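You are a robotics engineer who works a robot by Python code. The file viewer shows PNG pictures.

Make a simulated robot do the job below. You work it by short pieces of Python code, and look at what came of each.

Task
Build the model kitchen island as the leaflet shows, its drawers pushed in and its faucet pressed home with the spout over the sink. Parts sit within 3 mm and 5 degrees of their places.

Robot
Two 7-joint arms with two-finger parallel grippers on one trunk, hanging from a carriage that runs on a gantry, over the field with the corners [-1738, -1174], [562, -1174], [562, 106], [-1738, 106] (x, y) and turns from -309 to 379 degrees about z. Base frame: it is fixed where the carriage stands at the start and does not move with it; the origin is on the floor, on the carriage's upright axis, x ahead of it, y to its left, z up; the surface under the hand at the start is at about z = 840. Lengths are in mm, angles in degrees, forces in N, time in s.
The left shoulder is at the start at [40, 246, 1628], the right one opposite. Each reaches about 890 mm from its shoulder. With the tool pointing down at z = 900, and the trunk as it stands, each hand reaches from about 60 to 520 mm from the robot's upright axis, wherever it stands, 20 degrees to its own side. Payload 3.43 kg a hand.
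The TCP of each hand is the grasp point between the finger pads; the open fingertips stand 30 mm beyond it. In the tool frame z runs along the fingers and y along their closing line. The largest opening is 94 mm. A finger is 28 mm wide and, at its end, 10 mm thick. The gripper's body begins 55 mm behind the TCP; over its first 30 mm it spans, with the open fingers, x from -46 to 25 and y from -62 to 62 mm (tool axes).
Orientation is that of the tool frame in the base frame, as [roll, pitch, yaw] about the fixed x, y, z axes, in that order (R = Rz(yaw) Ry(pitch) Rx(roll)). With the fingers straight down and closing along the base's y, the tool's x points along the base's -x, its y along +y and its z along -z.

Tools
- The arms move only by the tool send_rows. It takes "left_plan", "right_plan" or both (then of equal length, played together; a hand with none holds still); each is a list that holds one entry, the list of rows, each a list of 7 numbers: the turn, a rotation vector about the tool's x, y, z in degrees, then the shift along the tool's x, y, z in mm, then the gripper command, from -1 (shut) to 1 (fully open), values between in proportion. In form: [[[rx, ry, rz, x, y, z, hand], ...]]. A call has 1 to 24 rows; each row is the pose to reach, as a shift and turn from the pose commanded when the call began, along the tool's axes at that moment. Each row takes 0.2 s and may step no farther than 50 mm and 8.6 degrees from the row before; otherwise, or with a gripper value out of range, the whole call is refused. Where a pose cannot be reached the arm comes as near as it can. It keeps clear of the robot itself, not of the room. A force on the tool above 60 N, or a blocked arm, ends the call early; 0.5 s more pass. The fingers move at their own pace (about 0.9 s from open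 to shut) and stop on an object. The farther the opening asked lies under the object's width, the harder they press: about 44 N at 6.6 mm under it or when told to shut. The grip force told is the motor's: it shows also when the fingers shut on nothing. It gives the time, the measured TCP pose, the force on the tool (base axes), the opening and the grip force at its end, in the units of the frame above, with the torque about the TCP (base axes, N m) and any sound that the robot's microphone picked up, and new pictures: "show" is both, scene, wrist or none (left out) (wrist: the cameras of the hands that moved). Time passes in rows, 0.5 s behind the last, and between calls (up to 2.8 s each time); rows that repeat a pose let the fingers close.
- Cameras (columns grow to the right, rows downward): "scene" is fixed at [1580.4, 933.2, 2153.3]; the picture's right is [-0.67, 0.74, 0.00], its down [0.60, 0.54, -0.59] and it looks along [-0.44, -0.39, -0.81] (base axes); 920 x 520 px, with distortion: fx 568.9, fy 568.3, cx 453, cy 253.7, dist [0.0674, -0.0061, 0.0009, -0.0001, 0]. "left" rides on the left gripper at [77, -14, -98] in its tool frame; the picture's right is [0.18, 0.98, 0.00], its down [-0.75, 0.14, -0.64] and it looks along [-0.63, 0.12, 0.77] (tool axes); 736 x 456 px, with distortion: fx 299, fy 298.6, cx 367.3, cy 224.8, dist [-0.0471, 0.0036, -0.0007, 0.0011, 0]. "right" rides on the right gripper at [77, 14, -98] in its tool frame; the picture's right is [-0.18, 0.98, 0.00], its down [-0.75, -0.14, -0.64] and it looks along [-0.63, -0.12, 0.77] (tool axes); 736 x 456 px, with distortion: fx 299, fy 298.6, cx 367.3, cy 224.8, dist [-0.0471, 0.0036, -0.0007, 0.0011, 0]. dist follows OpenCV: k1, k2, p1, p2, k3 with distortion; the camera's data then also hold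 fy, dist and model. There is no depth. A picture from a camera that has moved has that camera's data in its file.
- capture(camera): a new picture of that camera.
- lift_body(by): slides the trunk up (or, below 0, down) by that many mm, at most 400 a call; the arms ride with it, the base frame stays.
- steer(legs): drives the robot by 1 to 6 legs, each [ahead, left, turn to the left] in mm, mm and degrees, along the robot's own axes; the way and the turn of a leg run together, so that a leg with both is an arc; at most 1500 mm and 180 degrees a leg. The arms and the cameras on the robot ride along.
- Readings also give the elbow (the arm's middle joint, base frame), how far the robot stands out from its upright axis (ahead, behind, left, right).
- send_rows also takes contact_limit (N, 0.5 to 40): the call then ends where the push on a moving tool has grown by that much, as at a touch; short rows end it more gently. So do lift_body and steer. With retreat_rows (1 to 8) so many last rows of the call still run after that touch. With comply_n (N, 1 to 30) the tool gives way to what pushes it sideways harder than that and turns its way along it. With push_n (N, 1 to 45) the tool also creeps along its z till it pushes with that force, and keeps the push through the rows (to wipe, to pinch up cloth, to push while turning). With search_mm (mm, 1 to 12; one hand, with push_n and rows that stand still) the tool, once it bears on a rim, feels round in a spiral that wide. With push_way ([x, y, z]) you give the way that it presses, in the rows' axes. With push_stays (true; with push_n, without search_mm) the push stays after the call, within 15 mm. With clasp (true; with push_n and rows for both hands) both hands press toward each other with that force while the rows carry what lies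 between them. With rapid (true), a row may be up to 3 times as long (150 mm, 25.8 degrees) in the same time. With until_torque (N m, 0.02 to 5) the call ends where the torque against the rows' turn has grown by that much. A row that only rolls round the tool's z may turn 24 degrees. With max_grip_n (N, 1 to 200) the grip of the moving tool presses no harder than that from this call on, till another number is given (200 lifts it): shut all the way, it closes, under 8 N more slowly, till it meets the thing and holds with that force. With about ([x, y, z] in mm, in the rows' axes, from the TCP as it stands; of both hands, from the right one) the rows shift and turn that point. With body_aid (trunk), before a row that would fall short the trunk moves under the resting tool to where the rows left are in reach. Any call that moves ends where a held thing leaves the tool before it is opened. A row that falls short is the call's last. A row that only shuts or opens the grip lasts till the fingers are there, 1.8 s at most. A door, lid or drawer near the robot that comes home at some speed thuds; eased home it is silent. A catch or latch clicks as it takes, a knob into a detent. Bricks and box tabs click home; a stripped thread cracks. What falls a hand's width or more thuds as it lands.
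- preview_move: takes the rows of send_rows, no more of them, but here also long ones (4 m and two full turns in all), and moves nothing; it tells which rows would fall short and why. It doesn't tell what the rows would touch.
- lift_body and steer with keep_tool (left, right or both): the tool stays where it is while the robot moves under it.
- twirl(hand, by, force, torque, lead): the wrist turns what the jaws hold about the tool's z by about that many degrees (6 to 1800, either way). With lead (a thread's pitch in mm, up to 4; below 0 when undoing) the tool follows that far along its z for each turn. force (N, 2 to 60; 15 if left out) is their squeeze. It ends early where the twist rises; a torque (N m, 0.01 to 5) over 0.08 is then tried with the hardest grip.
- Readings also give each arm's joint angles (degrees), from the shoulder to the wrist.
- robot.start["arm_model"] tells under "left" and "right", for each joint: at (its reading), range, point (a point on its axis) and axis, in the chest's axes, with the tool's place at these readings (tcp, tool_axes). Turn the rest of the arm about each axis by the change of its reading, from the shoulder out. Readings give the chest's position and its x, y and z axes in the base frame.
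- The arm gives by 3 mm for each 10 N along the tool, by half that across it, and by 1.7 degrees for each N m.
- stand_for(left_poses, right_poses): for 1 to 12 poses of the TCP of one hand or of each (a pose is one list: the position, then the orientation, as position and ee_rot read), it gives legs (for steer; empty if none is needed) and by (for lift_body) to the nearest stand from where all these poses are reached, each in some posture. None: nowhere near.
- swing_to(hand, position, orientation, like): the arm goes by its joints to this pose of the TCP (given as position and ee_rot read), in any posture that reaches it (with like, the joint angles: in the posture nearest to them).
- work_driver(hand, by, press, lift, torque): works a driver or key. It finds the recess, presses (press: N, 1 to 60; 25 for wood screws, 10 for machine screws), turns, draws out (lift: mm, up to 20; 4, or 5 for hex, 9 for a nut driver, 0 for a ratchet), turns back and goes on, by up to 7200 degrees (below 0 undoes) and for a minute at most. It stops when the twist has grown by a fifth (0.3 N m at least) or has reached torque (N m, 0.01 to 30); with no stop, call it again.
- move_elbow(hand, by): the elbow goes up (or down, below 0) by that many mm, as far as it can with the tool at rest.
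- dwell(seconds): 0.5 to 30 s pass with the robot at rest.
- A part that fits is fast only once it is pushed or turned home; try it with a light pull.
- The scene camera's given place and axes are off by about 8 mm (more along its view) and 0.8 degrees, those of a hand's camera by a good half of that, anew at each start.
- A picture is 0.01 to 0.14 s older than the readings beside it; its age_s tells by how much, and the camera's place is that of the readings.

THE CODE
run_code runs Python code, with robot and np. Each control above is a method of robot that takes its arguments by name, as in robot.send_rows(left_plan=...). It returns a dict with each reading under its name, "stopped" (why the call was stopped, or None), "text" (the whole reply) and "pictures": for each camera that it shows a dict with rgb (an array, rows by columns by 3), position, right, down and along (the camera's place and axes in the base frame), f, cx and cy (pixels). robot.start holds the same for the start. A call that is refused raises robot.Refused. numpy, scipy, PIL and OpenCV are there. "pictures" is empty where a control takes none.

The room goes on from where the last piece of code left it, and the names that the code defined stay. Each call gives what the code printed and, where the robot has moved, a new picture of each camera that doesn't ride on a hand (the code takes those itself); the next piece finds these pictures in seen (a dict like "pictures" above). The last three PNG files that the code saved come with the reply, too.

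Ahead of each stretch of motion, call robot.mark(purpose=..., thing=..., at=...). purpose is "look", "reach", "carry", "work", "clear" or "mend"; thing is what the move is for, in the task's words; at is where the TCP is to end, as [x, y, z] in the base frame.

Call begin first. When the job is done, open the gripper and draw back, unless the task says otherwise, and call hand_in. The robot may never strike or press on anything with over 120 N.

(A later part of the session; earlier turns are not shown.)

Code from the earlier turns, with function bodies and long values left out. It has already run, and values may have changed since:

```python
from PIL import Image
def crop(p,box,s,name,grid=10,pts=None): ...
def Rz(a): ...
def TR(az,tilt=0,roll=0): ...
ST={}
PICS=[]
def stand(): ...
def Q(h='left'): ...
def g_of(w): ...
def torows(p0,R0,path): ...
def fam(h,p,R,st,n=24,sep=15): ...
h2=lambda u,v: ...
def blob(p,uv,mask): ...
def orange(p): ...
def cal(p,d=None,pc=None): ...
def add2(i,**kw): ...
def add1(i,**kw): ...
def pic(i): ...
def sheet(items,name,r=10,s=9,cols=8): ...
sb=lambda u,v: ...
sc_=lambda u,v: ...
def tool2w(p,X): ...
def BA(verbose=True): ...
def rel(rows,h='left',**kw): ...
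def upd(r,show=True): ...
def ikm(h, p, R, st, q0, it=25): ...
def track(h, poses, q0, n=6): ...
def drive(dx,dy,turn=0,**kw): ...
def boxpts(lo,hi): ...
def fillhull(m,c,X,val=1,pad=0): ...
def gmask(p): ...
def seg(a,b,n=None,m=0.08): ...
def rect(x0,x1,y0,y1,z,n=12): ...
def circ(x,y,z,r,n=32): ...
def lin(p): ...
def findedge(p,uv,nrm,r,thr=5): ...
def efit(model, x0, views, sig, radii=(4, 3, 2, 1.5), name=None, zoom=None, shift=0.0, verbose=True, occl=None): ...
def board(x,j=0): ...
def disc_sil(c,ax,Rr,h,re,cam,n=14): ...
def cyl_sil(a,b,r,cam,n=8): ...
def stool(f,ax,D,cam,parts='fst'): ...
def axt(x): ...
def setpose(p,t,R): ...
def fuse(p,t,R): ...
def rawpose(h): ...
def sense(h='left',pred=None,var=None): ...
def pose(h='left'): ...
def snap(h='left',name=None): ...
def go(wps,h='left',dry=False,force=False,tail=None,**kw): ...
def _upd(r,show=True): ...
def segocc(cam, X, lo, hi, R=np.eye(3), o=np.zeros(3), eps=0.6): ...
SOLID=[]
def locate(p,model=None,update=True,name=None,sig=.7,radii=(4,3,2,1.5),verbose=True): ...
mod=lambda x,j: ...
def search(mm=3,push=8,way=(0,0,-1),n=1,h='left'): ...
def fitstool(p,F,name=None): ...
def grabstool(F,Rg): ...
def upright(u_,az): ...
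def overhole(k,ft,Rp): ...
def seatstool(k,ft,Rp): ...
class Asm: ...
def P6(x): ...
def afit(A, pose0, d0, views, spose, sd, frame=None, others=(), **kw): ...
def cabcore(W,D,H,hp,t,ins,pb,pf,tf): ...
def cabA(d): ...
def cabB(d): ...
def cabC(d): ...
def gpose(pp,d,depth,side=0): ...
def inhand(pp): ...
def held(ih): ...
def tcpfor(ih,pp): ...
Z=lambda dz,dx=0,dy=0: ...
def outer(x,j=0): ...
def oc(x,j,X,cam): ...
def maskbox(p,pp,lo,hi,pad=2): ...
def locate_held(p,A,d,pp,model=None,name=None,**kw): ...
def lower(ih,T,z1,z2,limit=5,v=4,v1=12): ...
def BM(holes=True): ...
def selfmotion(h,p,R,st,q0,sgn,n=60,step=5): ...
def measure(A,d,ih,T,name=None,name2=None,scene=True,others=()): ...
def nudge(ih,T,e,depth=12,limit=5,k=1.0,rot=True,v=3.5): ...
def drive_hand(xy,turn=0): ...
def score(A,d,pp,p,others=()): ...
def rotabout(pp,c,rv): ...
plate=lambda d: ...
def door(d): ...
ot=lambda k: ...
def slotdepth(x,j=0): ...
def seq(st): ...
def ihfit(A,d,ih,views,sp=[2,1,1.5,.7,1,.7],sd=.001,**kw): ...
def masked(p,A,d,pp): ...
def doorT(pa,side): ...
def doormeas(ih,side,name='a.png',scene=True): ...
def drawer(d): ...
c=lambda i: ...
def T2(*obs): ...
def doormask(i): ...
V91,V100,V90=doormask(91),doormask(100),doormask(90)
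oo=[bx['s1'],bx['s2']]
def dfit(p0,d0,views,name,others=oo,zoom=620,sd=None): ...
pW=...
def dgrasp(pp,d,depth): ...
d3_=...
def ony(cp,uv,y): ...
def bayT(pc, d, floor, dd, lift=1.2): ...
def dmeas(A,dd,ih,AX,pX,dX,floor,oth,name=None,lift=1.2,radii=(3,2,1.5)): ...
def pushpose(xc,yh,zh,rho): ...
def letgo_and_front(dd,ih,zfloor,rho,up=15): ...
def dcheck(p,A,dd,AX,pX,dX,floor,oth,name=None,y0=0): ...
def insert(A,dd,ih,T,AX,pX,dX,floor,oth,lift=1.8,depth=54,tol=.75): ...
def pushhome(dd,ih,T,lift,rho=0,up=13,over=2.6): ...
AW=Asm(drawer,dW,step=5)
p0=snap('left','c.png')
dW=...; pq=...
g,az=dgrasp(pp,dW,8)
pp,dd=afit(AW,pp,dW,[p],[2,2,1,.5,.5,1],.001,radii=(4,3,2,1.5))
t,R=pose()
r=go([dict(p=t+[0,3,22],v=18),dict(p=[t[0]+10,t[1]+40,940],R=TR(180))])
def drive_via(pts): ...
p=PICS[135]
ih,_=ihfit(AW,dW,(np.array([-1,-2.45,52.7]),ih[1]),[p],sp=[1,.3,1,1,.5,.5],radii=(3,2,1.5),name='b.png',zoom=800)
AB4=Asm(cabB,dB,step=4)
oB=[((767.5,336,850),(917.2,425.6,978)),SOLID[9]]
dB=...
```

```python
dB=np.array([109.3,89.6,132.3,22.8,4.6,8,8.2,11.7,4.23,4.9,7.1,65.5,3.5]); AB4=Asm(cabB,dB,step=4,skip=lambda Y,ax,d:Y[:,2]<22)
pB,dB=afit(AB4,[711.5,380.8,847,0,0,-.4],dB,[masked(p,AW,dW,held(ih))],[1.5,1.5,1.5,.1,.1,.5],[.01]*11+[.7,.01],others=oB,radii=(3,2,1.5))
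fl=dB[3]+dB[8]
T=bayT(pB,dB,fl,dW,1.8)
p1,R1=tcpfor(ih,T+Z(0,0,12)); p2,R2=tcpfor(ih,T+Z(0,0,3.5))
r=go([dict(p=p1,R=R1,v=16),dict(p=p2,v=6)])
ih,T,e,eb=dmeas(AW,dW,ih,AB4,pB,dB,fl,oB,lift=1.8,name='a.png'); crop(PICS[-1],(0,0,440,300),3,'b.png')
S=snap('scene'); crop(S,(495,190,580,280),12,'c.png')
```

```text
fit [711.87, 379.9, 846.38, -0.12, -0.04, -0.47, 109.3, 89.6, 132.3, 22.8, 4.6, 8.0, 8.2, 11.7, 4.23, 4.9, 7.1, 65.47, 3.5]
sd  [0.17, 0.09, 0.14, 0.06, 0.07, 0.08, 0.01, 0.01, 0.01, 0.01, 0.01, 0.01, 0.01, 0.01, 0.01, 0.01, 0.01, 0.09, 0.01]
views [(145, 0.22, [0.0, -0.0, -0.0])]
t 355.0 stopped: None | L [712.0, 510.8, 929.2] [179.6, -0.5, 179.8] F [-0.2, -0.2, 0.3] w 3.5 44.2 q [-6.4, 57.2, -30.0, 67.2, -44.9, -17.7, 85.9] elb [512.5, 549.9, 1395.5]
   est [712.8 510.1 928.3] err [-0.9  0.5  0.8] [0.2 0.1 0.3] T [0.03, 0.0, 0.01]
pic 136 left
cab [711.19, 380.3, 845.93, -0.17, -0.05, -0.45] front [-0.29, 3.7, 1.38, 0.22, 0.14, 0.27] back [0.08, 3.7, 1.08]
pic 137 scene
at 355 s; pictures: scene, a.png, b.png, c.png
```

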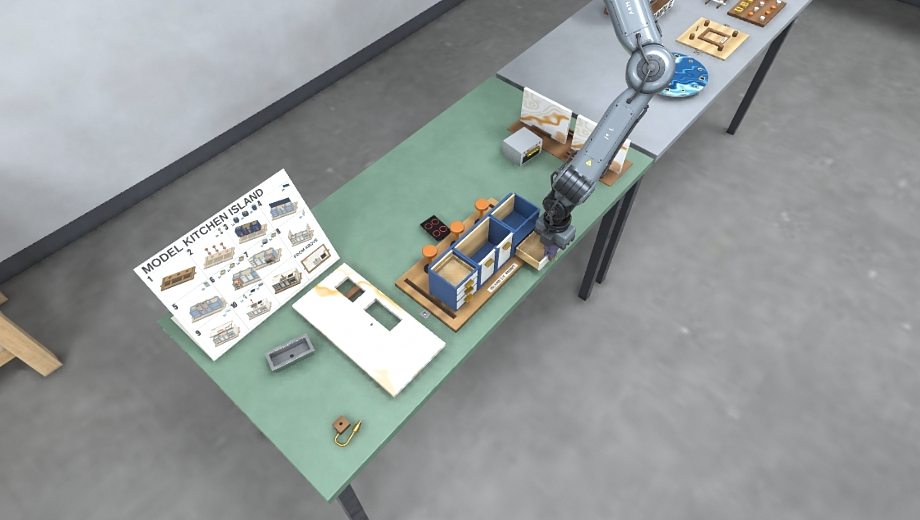

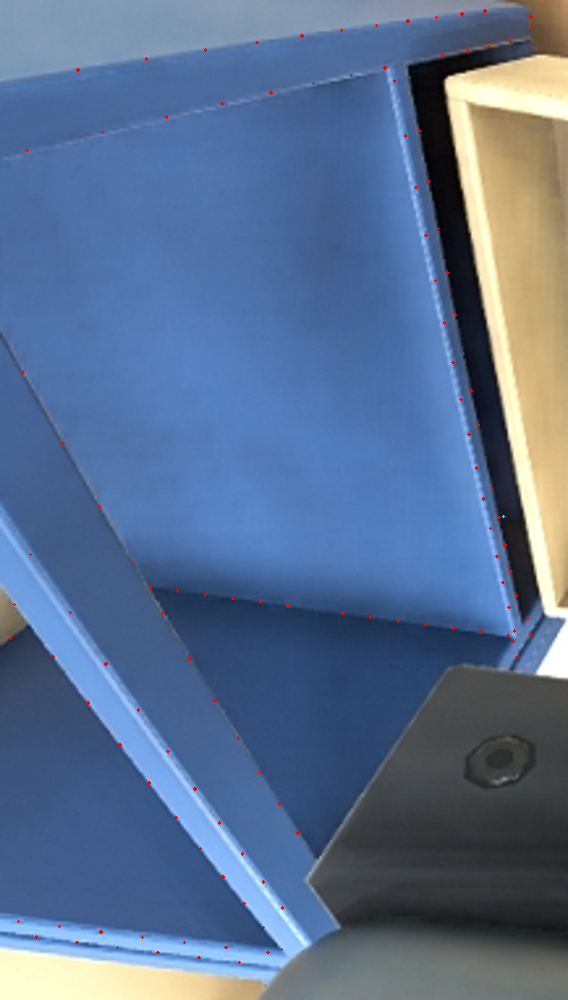

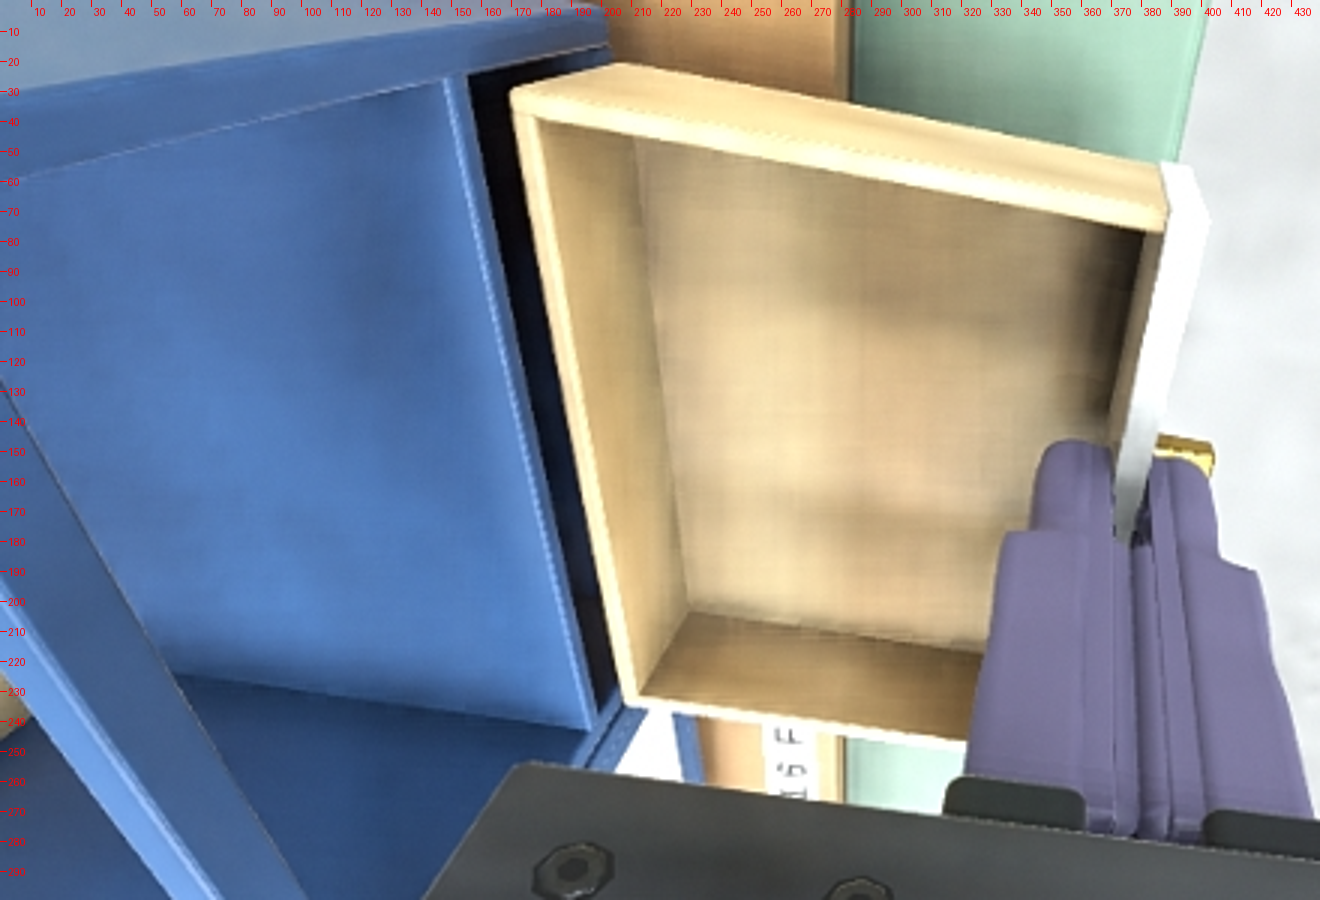

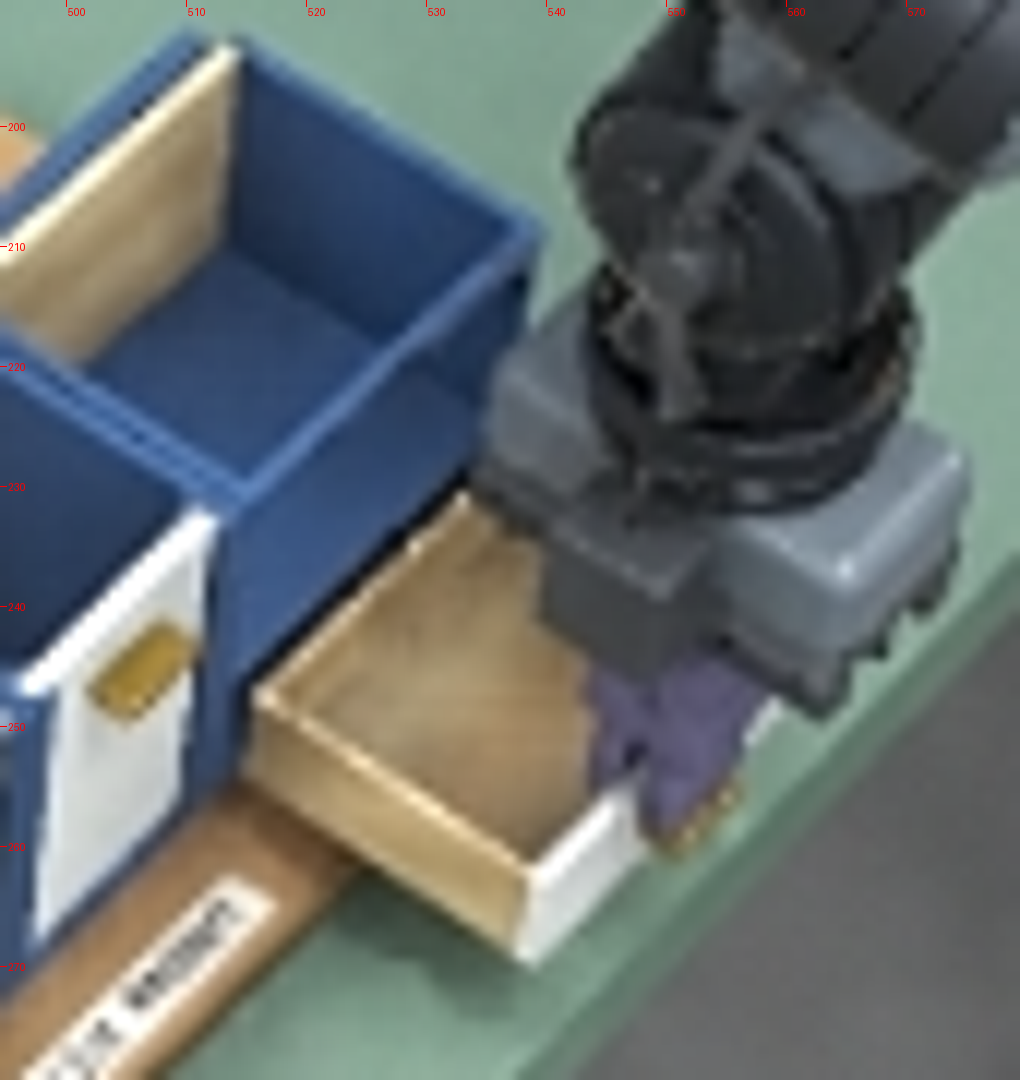

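```python
cur=held(ih); tg=cur.copy(); tg[:3]+=[0,-1,-.6]; p0,R1=tcpfor(ih,tg); tg[1]=T[1]-6
p1,R1=tcpfor(ih,tg); tg[1]=T[1]-50; tg[0]-=.3; p2,R2=tcpfor(ih,tg)
r=go([dict(p=p0,R=R1,n=1),dict(p=p1,v=3),dict(p=p2,v=5)],contact_limit=4)
ih,T,e,eb=dmeas(AW,dW,ih,AB4,pB,dB,fl,oB,lift=1.8); Image.fromarray(PICS[-1]['rgb']).resize((1472,912),Image.BICUBIC).save('b.png')
if not r['stopped']:
    T[0]-=.5
    p=pushhome(dW,ih,T,1.8,rho=28,up=14,over=2.2)
```

```text
t 358.5 stopped: None | L [711.8, 454.4, 928.0] [179.6, -0.4, 179.9] F [0.8, -1.6, 0.1] w 3.5 43.8 q [-5.2, 54.3, -30.4, 72.6, -46.2, -24.5, 89.9] elb [513.2, 537.1, 1382.5]
   est [712.1 455.9 928. ] err [-0.4 -0.5  0.3] [ 0.  -0.1  0. ] T [0.02, -0.03, -0.01]
pic 138 left
cab [711.1, 381.11, 846.96, 0.06, -0.03, -0.39] front [-0.76, -51.13, -0.84, 0.23, 0.29, 0.26] back [-0.4, -51.13, -1.16]
[711.4 496.9 905.1] [711.4 455.9 905.1]
t 361.2 stopped: None | L [712.2, 496.0, 904.8] [-151.8, 0.1, 179.7] F [0.4, -0.1, 0.3] w 0.0 29.8 q [12.6, 47.3, -44.2, 26.2, -53.6, 26.6, 63.9] elb [567.7, 484.3, 1359.3]
   est [712.1 496.4 905. ] err [ 0.6 -0.6 -0.1] [-0.1 -0.1 -0.3] T [-0.05, -0.03, 0.02]
t 364.1 stopped: None | L [711.6, 456.4, 903.7] [-151.8, 0.1, 179.7] F [-0.2, 0.1, 0.5] w 0.0 30.2 q [4.4, 48.1, -33.3, 40.7, -52.2, 16.3, 68.6] elb [536.4, 499.5, 1358.2]
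   est [711.7 456.2 904. ] err [ 0.3  0.3 -1.1] [-0.  -0.1  0. ] T [0.02, 0.02, 0.01]
pic 139 left
at 364 s; pictures: scene, b.png, a.png
```

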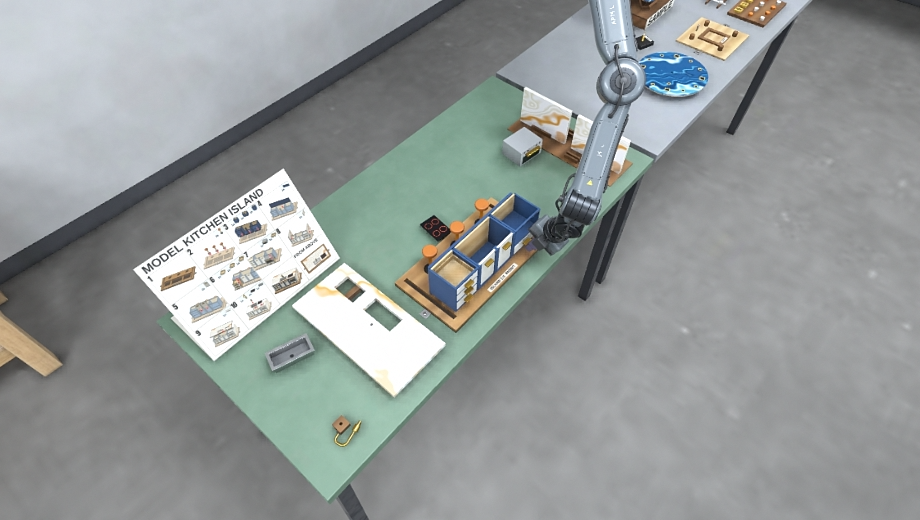

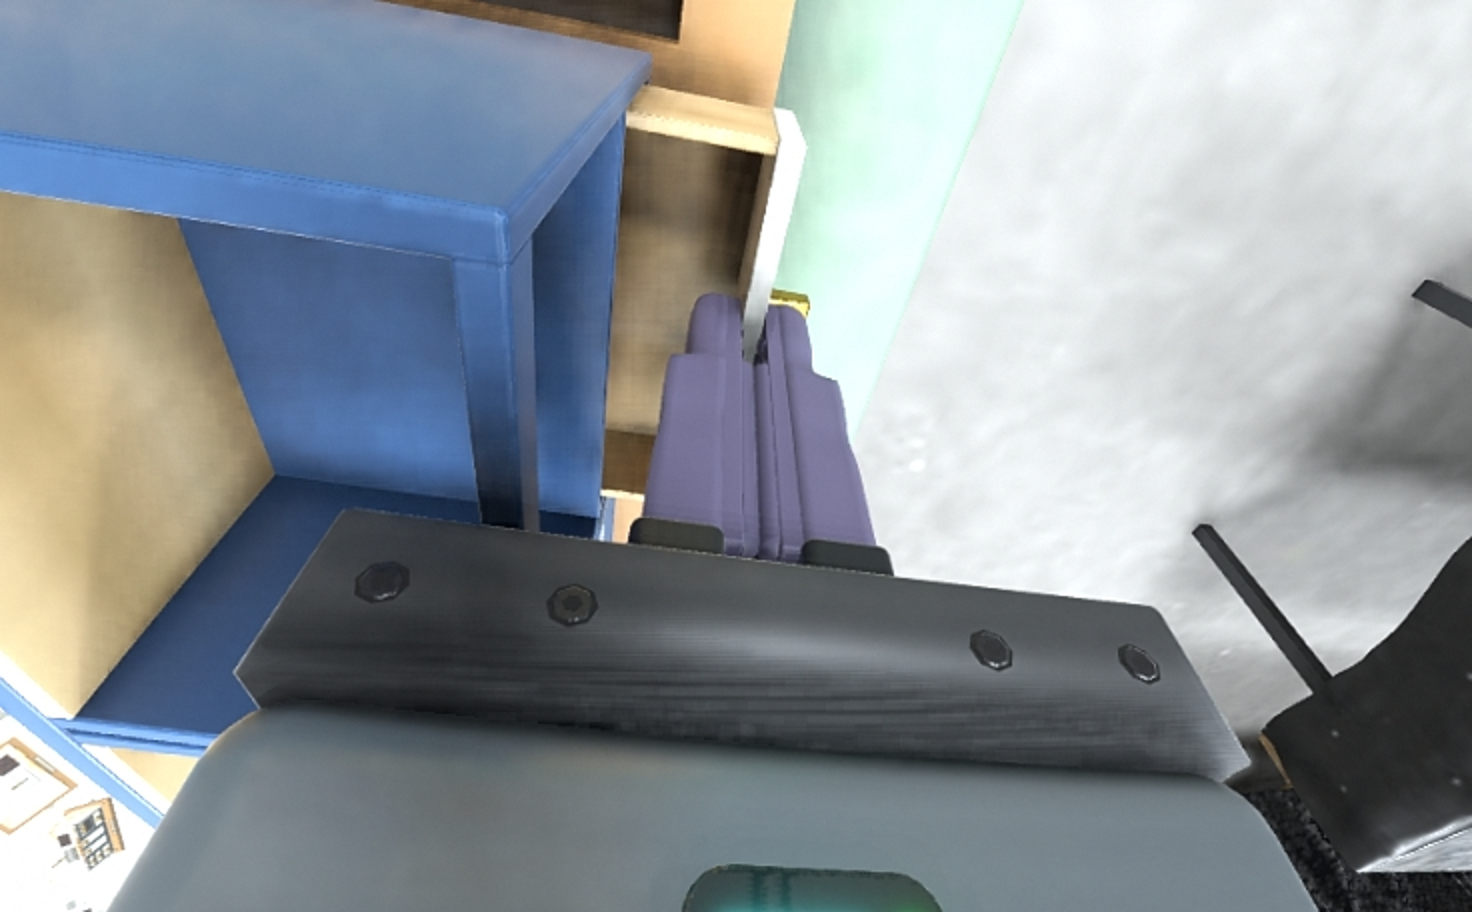

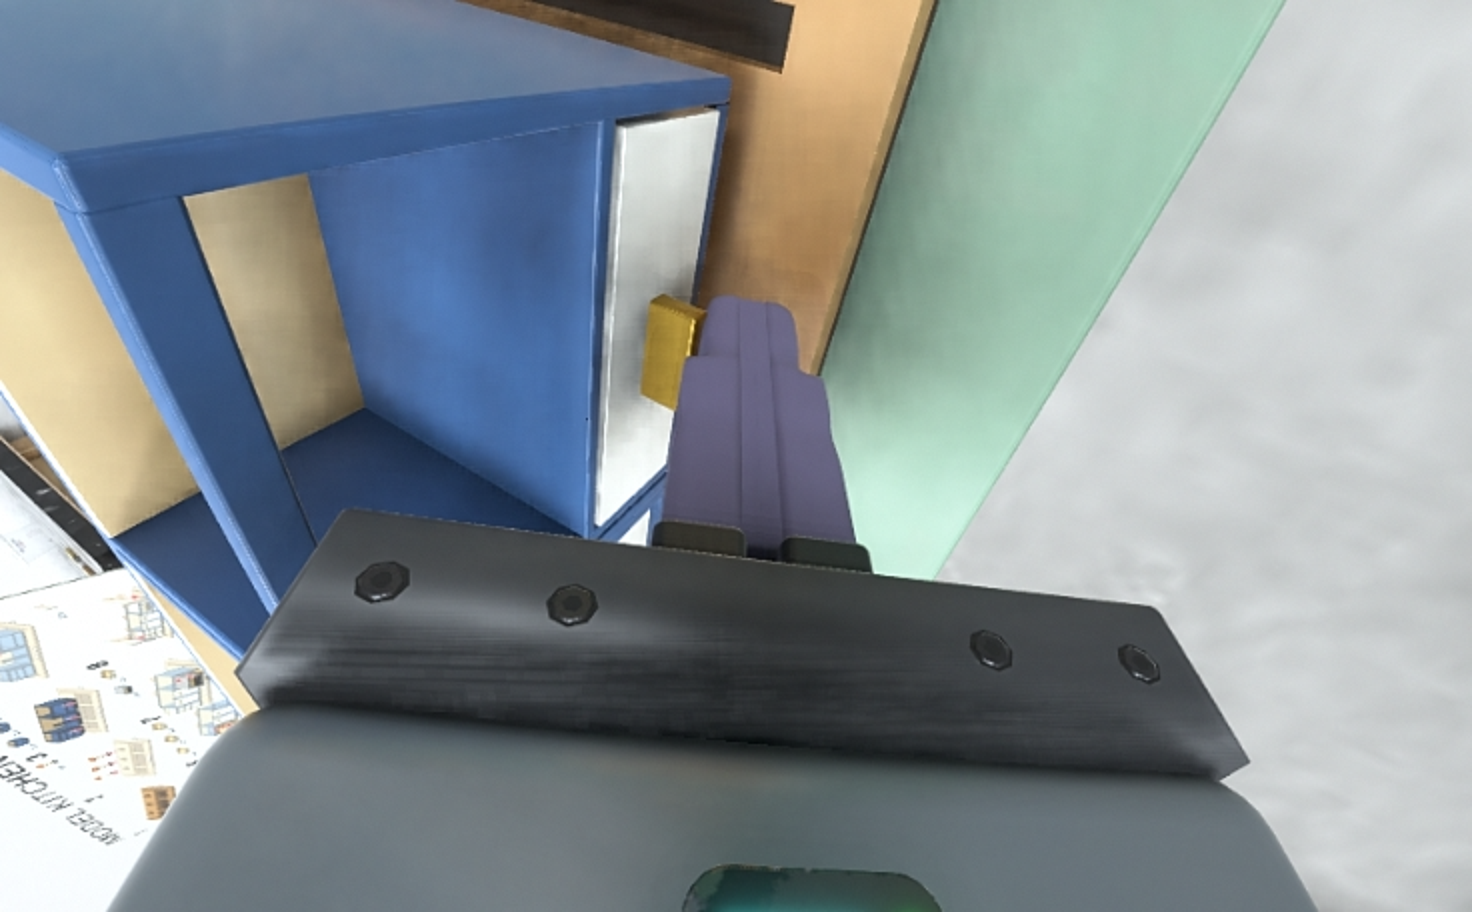

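```python
t,R=pose()
r=go([dict(p=t+[0,-2.0,0],v=1)],contact_limit=3)
p=snap('left'); crop(p,(270,30,400,290),4,'b.png')
def oven(d):
    W,D,H,hw,ho,hz,ht=d
    return [((-W/2,-D,0),(W/2,0,H),1),((-hw/2,0,hz-ht/2),(hw/2,ho,hz+ht/2),3)]
dO=np.array([97,84,57,60,12,42,4.]); AO=Asm(oven,dO,step=5)
vs=[PICS[133],PICS[132],V100,PICS[76],PICS[74],PICS[137]]
pO,dO=afit(AO,[397.9,214.8,840,0,0,-6.7],dO,vs,[2,2,.3,.05,.05,1],[1,1,1,6,1,3,1],others=oo,radii=(6,4,3,2,1.5),shift=.7,name='a.png',zoom=520)
```

```text
t 365.1 stopped: None | L [710.3, 456.5, 904.4] [-151.8, 0.1, 179.7] F [-0.2, -0.3, -0.3] w 0.0 30.2 q [3.6, 48.4, -32.6, 41.9, -52.1, 15.8, 69.1] elb [538.2, 506.8, 1359.0]
   est [711.2 454.9 904.3] err [-0.5  0.7  0.3] [ 0.  0. -0.] T [0.01, 0.01, 0.01]
pic 140 left
fit [397.88, 213.88, 839.85, -0.47, 0.01, -6.87, 98.26, 82.97, 56.87, 59.44, 12.2, 41.63, 5.06]
sd  [0.19, 0.18, 0.25, 0.08, 0.04, 0.05, 0.14, 0.14, 0.14, 0.18, 0.06, 0.15, 0.11]
views [(98, 0.12, [0.1, -0.1, -0.0]), (112, 0.17, [-0.2, -0.1, 0.2]), (177, 0.16, [1.8, -0.0, -0.1]), (170, 0.14, [-1.2, 1.3, 0.1]), (153, 0.15, [-0.1, 0.1, -0.1]), (174, 0.24, [0.1, 0.0, -0.2])]
at 365 s; pictures: scene, b.png, a.png
```

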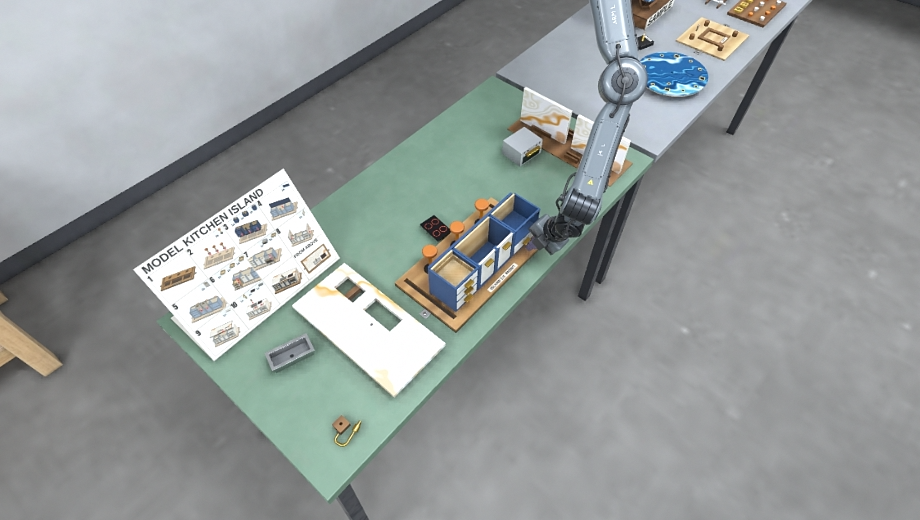

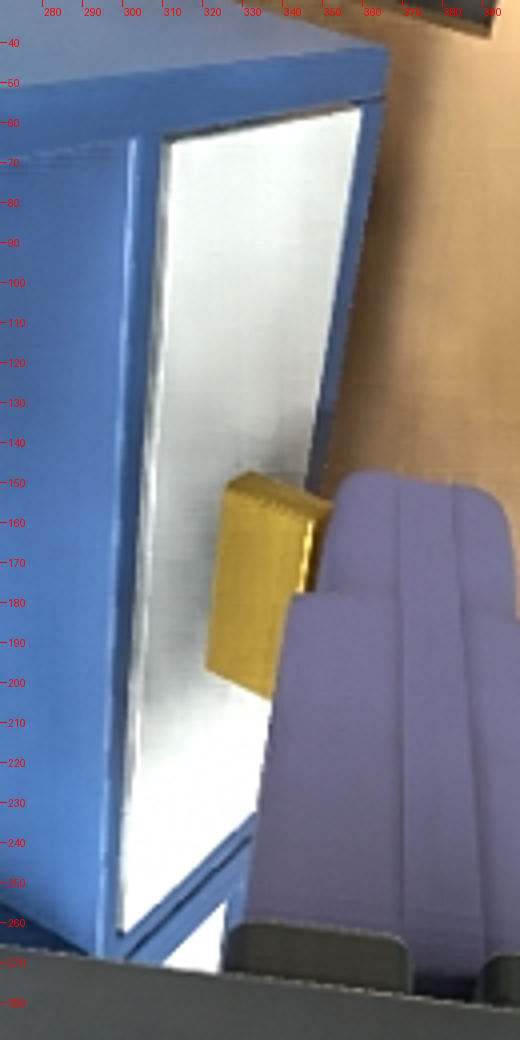

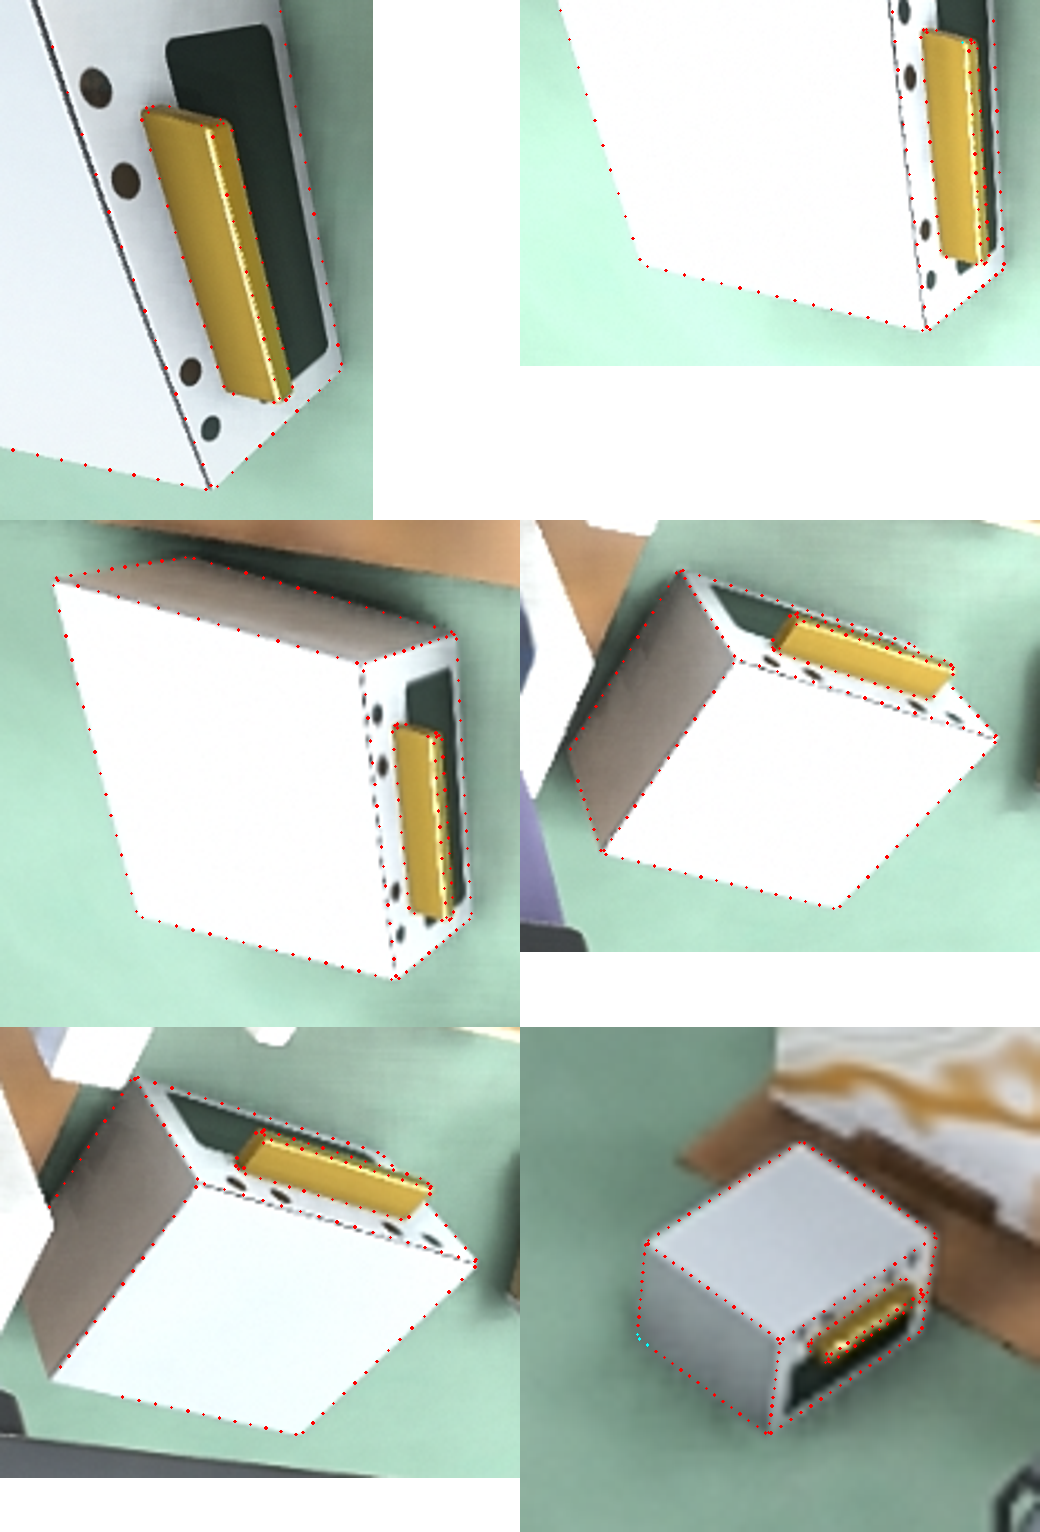

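```python
robot.mark(purpose='clear',thing='drawer',at=[700,490,1020])
t,R=pose()
def ograsp(pp,dy=0,dz=0):
    o,Rc=P6([pp[0],pp[1],pp[2],0,0,pp[5]]); return o+Rc@np.array([0,16.0+dy,49.9+dz]),TR(90+pp[5],-5)
g,Rg=ograsp(pO); print(g)
r=go([dict(p=t+[0,16,4],v=12),dict(p=[708,492,960],R=TR(150,0,8)),dict(p=[700,480,1020],R=Rg,g=g_of(76))])
robot.mark(purpose='reach',thing='oven',at=[float(x) for x in g])
drive_hand((g[0]+2,g[1]+12))
p0=snap('left','c.png')
r=go([dict(p=ograsp(pO,8,42)[0],R=Rg,v=30)])
p=snap('left','a.png')
pp,dd=afit(AO,pO*[1,1,1,0,0,1],dO,[p],[2,2,1,.05,.05,1],.001,name='b.png',radii=(4,3,2,1.5),zoom=900)
```

```text
[399.8 229.8 889.8]
t 369.6 stopped: None | L [699.9, 479.8, 1021.8] [-179.8, 5.1, 83.2] F [0.0, -0.3, -0.6] w 78.9 0.3 q [-5.4, 78.0, -43.7, 92.0, -40.3, -8.5, 12.0] elb [537.9, 592.3, 1500.0]
   est [ 700.   481.  1021.8] err [0.  1.  1.8] [-0.   0.3  0.1] T [0.04, 0.01, -0.02]
   new stand [   4.3 -170.8]
t 372.3 stopped: None | L [399.4, 247.7, 1022.5] [-179.7, 5.1, 83.1] F [0.3, 0.0, -0.2] w 76.0 0.0 q [-5.4, 77.9, -43.7, 92.1, -40.3, -8.6, 12.0] elb [239.3, 361.3, 1500.3]
   stand [   2.9 -164.1  -18.8 1594. ]
pic 141 left
t 374.3 stopped: None | L [402.9, 238.7, 932.5] [180.0, 4.9, 83.1] F [0.3, 0.1, -0.1] w 76.0 0.1 q [0.4, 62.3, -47.1, 73.2, -39.0, -10.2, 0.2] elb [236.4, 323.8, 1415.1]
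   est [402.8 238.8 932.3] err [2.1 1.1 0.5] [ 0.1 -0.  -0. ] T [0.03, 0.04, 0.01]
pic 142 left
fit [396.3, 214.23, 840.43, -0.25, -0.0, -6.8, 98.26, 82.97, 56.87, 59.44, 12.2, 41.63, 5.06]
sd  [0.1, 0.21, 0.28, 0.13, 0.05, 0.12, 0.0, 0.0, 0.0, 0.0, 0.0, 0.0, 0.0]
views [(87, 0.14, [-0.0, 0.0, 0.0])]
at 374 s; pictures: scene, c.png, a.png, b.png
```

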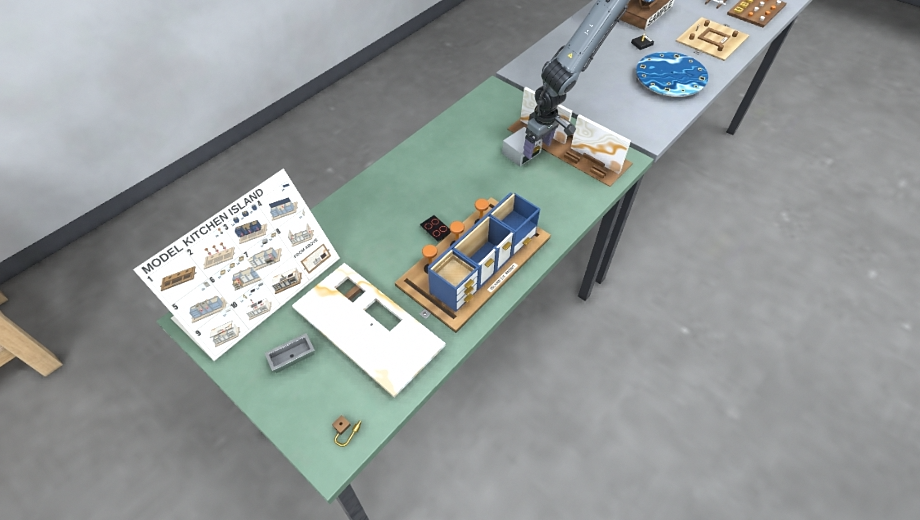

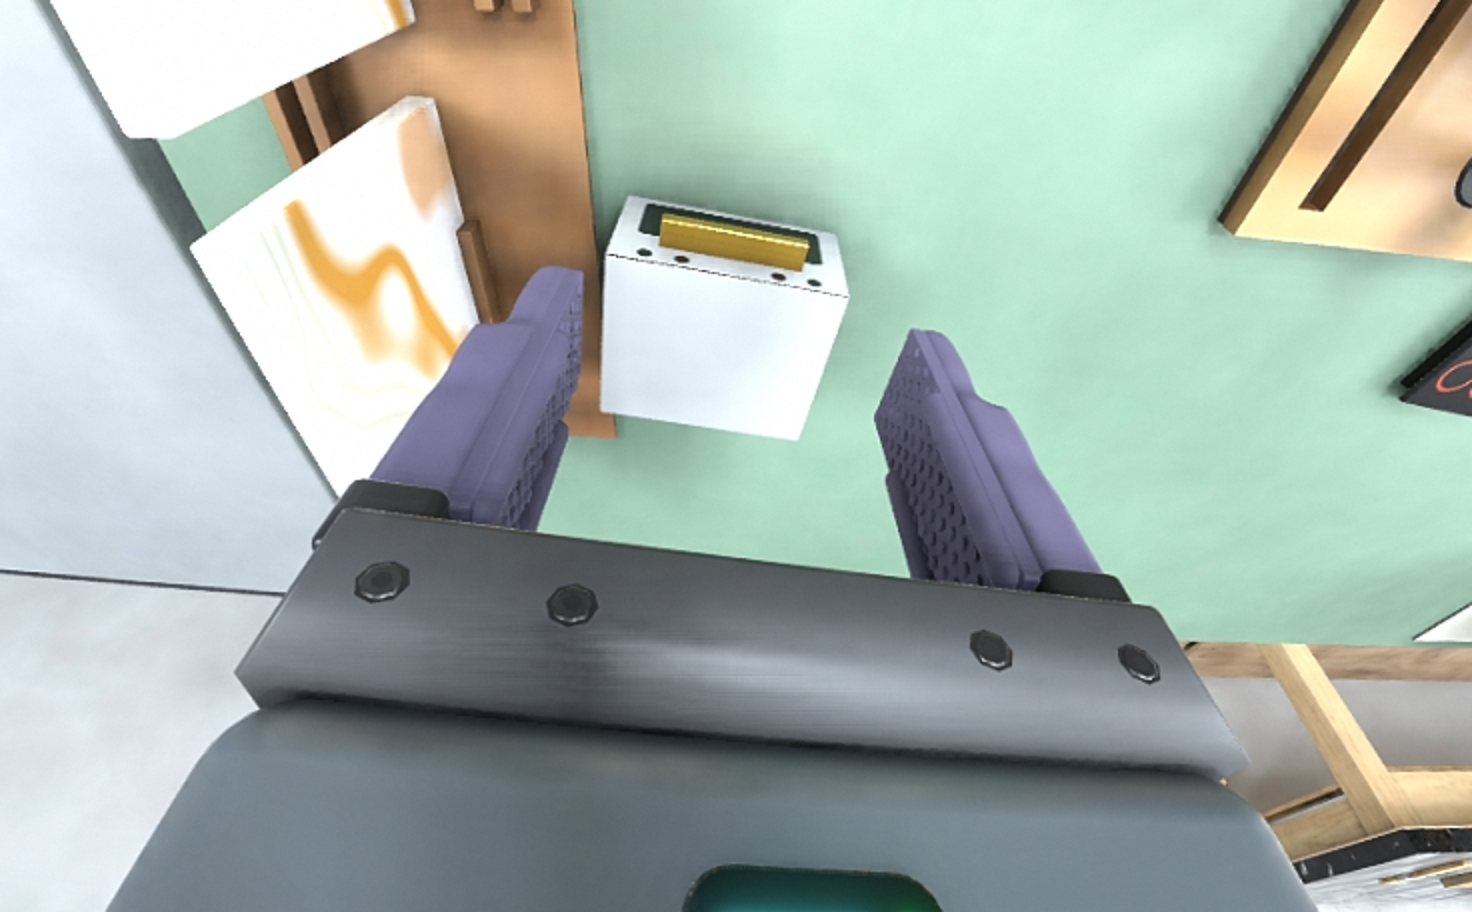

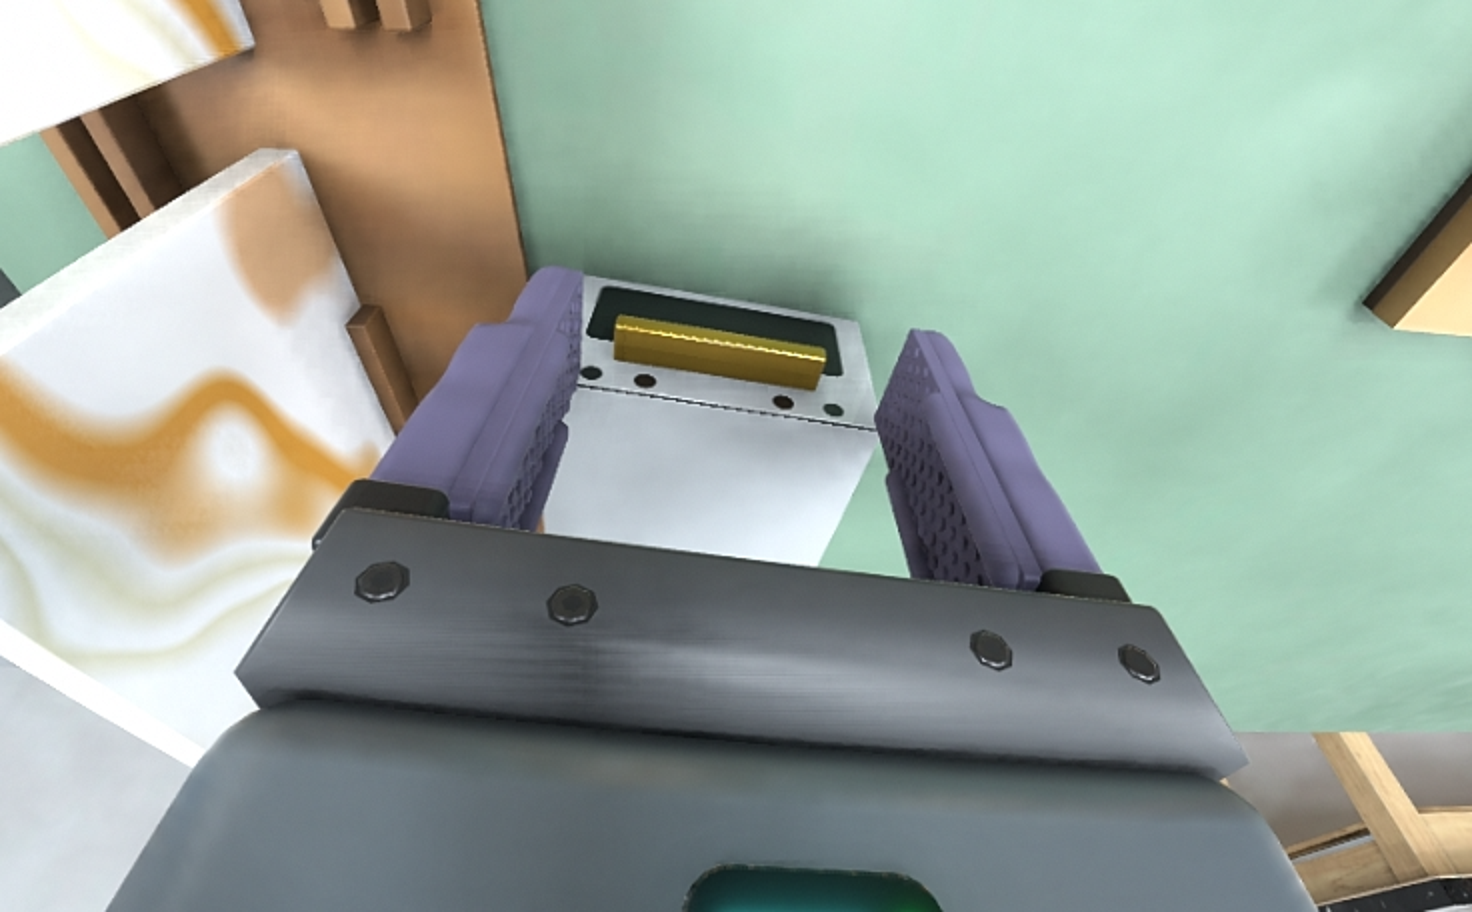

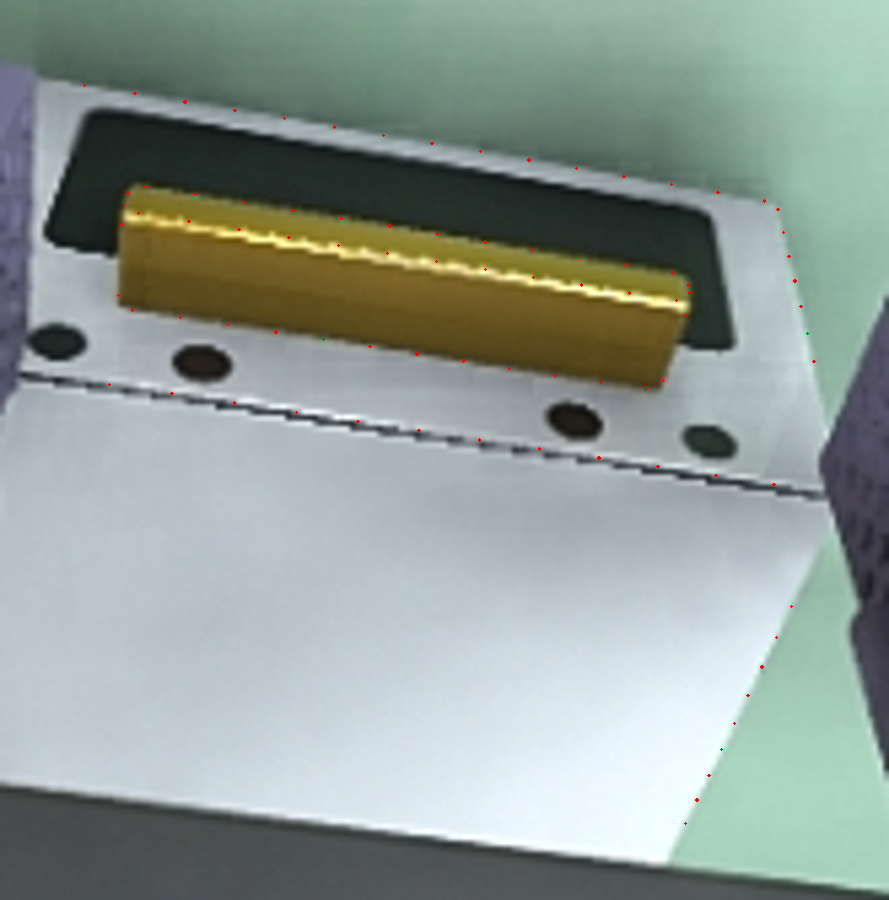

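```python
pO2=pp.copy()
g,Rg=ograsp(pO2,0.2)
r=go([dict(p=ograsp(pO2,4,8)[0],R=Rg,v=12),dict(p=ograsp(pO2,2.5,0)[0],v=6),dict(p=g,v=2,g=g_of(68))],contact_limit=6)
pa_=snap('left')
pp,dd=afit(AO,pO2,dO,[pa_],[2,2,1,.05,.05,1],.001,radii=(4,3,2,1.5))
print('local tcp',Rz(-pp[5])@(pose()[0]-pp[:3]))
if not r['stopped']: rel([[0,0,0,0,0,0,-1]])
p=snap('left','a.png')
pp,dd=afit(AO,pp,dO,[p],[2,2,1,.1,.1,1],.001,name='b.png',radii=(4,3,2,1.5),zoom=900); ih=inhand(pp); print(ih[0])
S=snap('scene'); crop(S,(490,100,570,180),12,'c.png')
```

```text
t 376.8 stopped: None | L [397.6, 230.8, 888.7] [-179.9, 4.9, 83.1] F [0.1, 0.3, 0.6] w 70.1 0.1 q [2.9, 55.2, -49.3, 63.4, -36.6, -9.4, -4.8] elb [236.0, 296.8, 1384.6]
   est [397.6 230.5 889.6] err [-0.7  0.2 -0.7] [ 0.1  0.1 -0.1] T [0.03, -0.01, 0.0]
pic 143 left
fit [397.13, 213.27, 840.4, -0.27, 0.0, -6.89, 98.26, 82.97, 56.87, 59.44, 12.2, 41.63, 5.06]
sd  [0.15, 0.28, 0.31, 0.06, 0.05, 0.16, 0.0, 0.0, 0.0, 0.0, 0.0, 0.0, 0.0]
views [(60, 0.2, [0.0, -0.0, -0.0])]
local tcp [-1.7 17.2 49.2]
t 377.9 stopped: None | L [396.7, 229.4, 889.2] [179.6, 5.1, 83.0] F [0.2, 0.6, 0.8] w 59.5 44.0 q [2.4, 55.4, -49.2, 63.8, -36.0, -9.2, -4.8] elb [234.6, 301.6, 1385.2]
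    left_mean force : [-0.14, 0.13, 0.63]
   T [-0.03, -0.24, -0.02]
pic 144 left
fit [397.01, 211.95, 839.8, -0.37, 0.01, -6.34, 98.26, 82.97, 56.87, 59.44, 12.2, 41.63, 5.06]
sd  [2.0, 0.39, 0.38, 0.14, 0.1, 0.22, 0.0, 0.0, 0.0, 0.0, 0.0, 0.0, 0.0]
views [(48, 0.15, [-0.0, -0.0, -0.0])]
[-13.3   1.7  50.6]
pic 145 scene
at 378 s; pictures: scene, a.png, b.png, c.png
```

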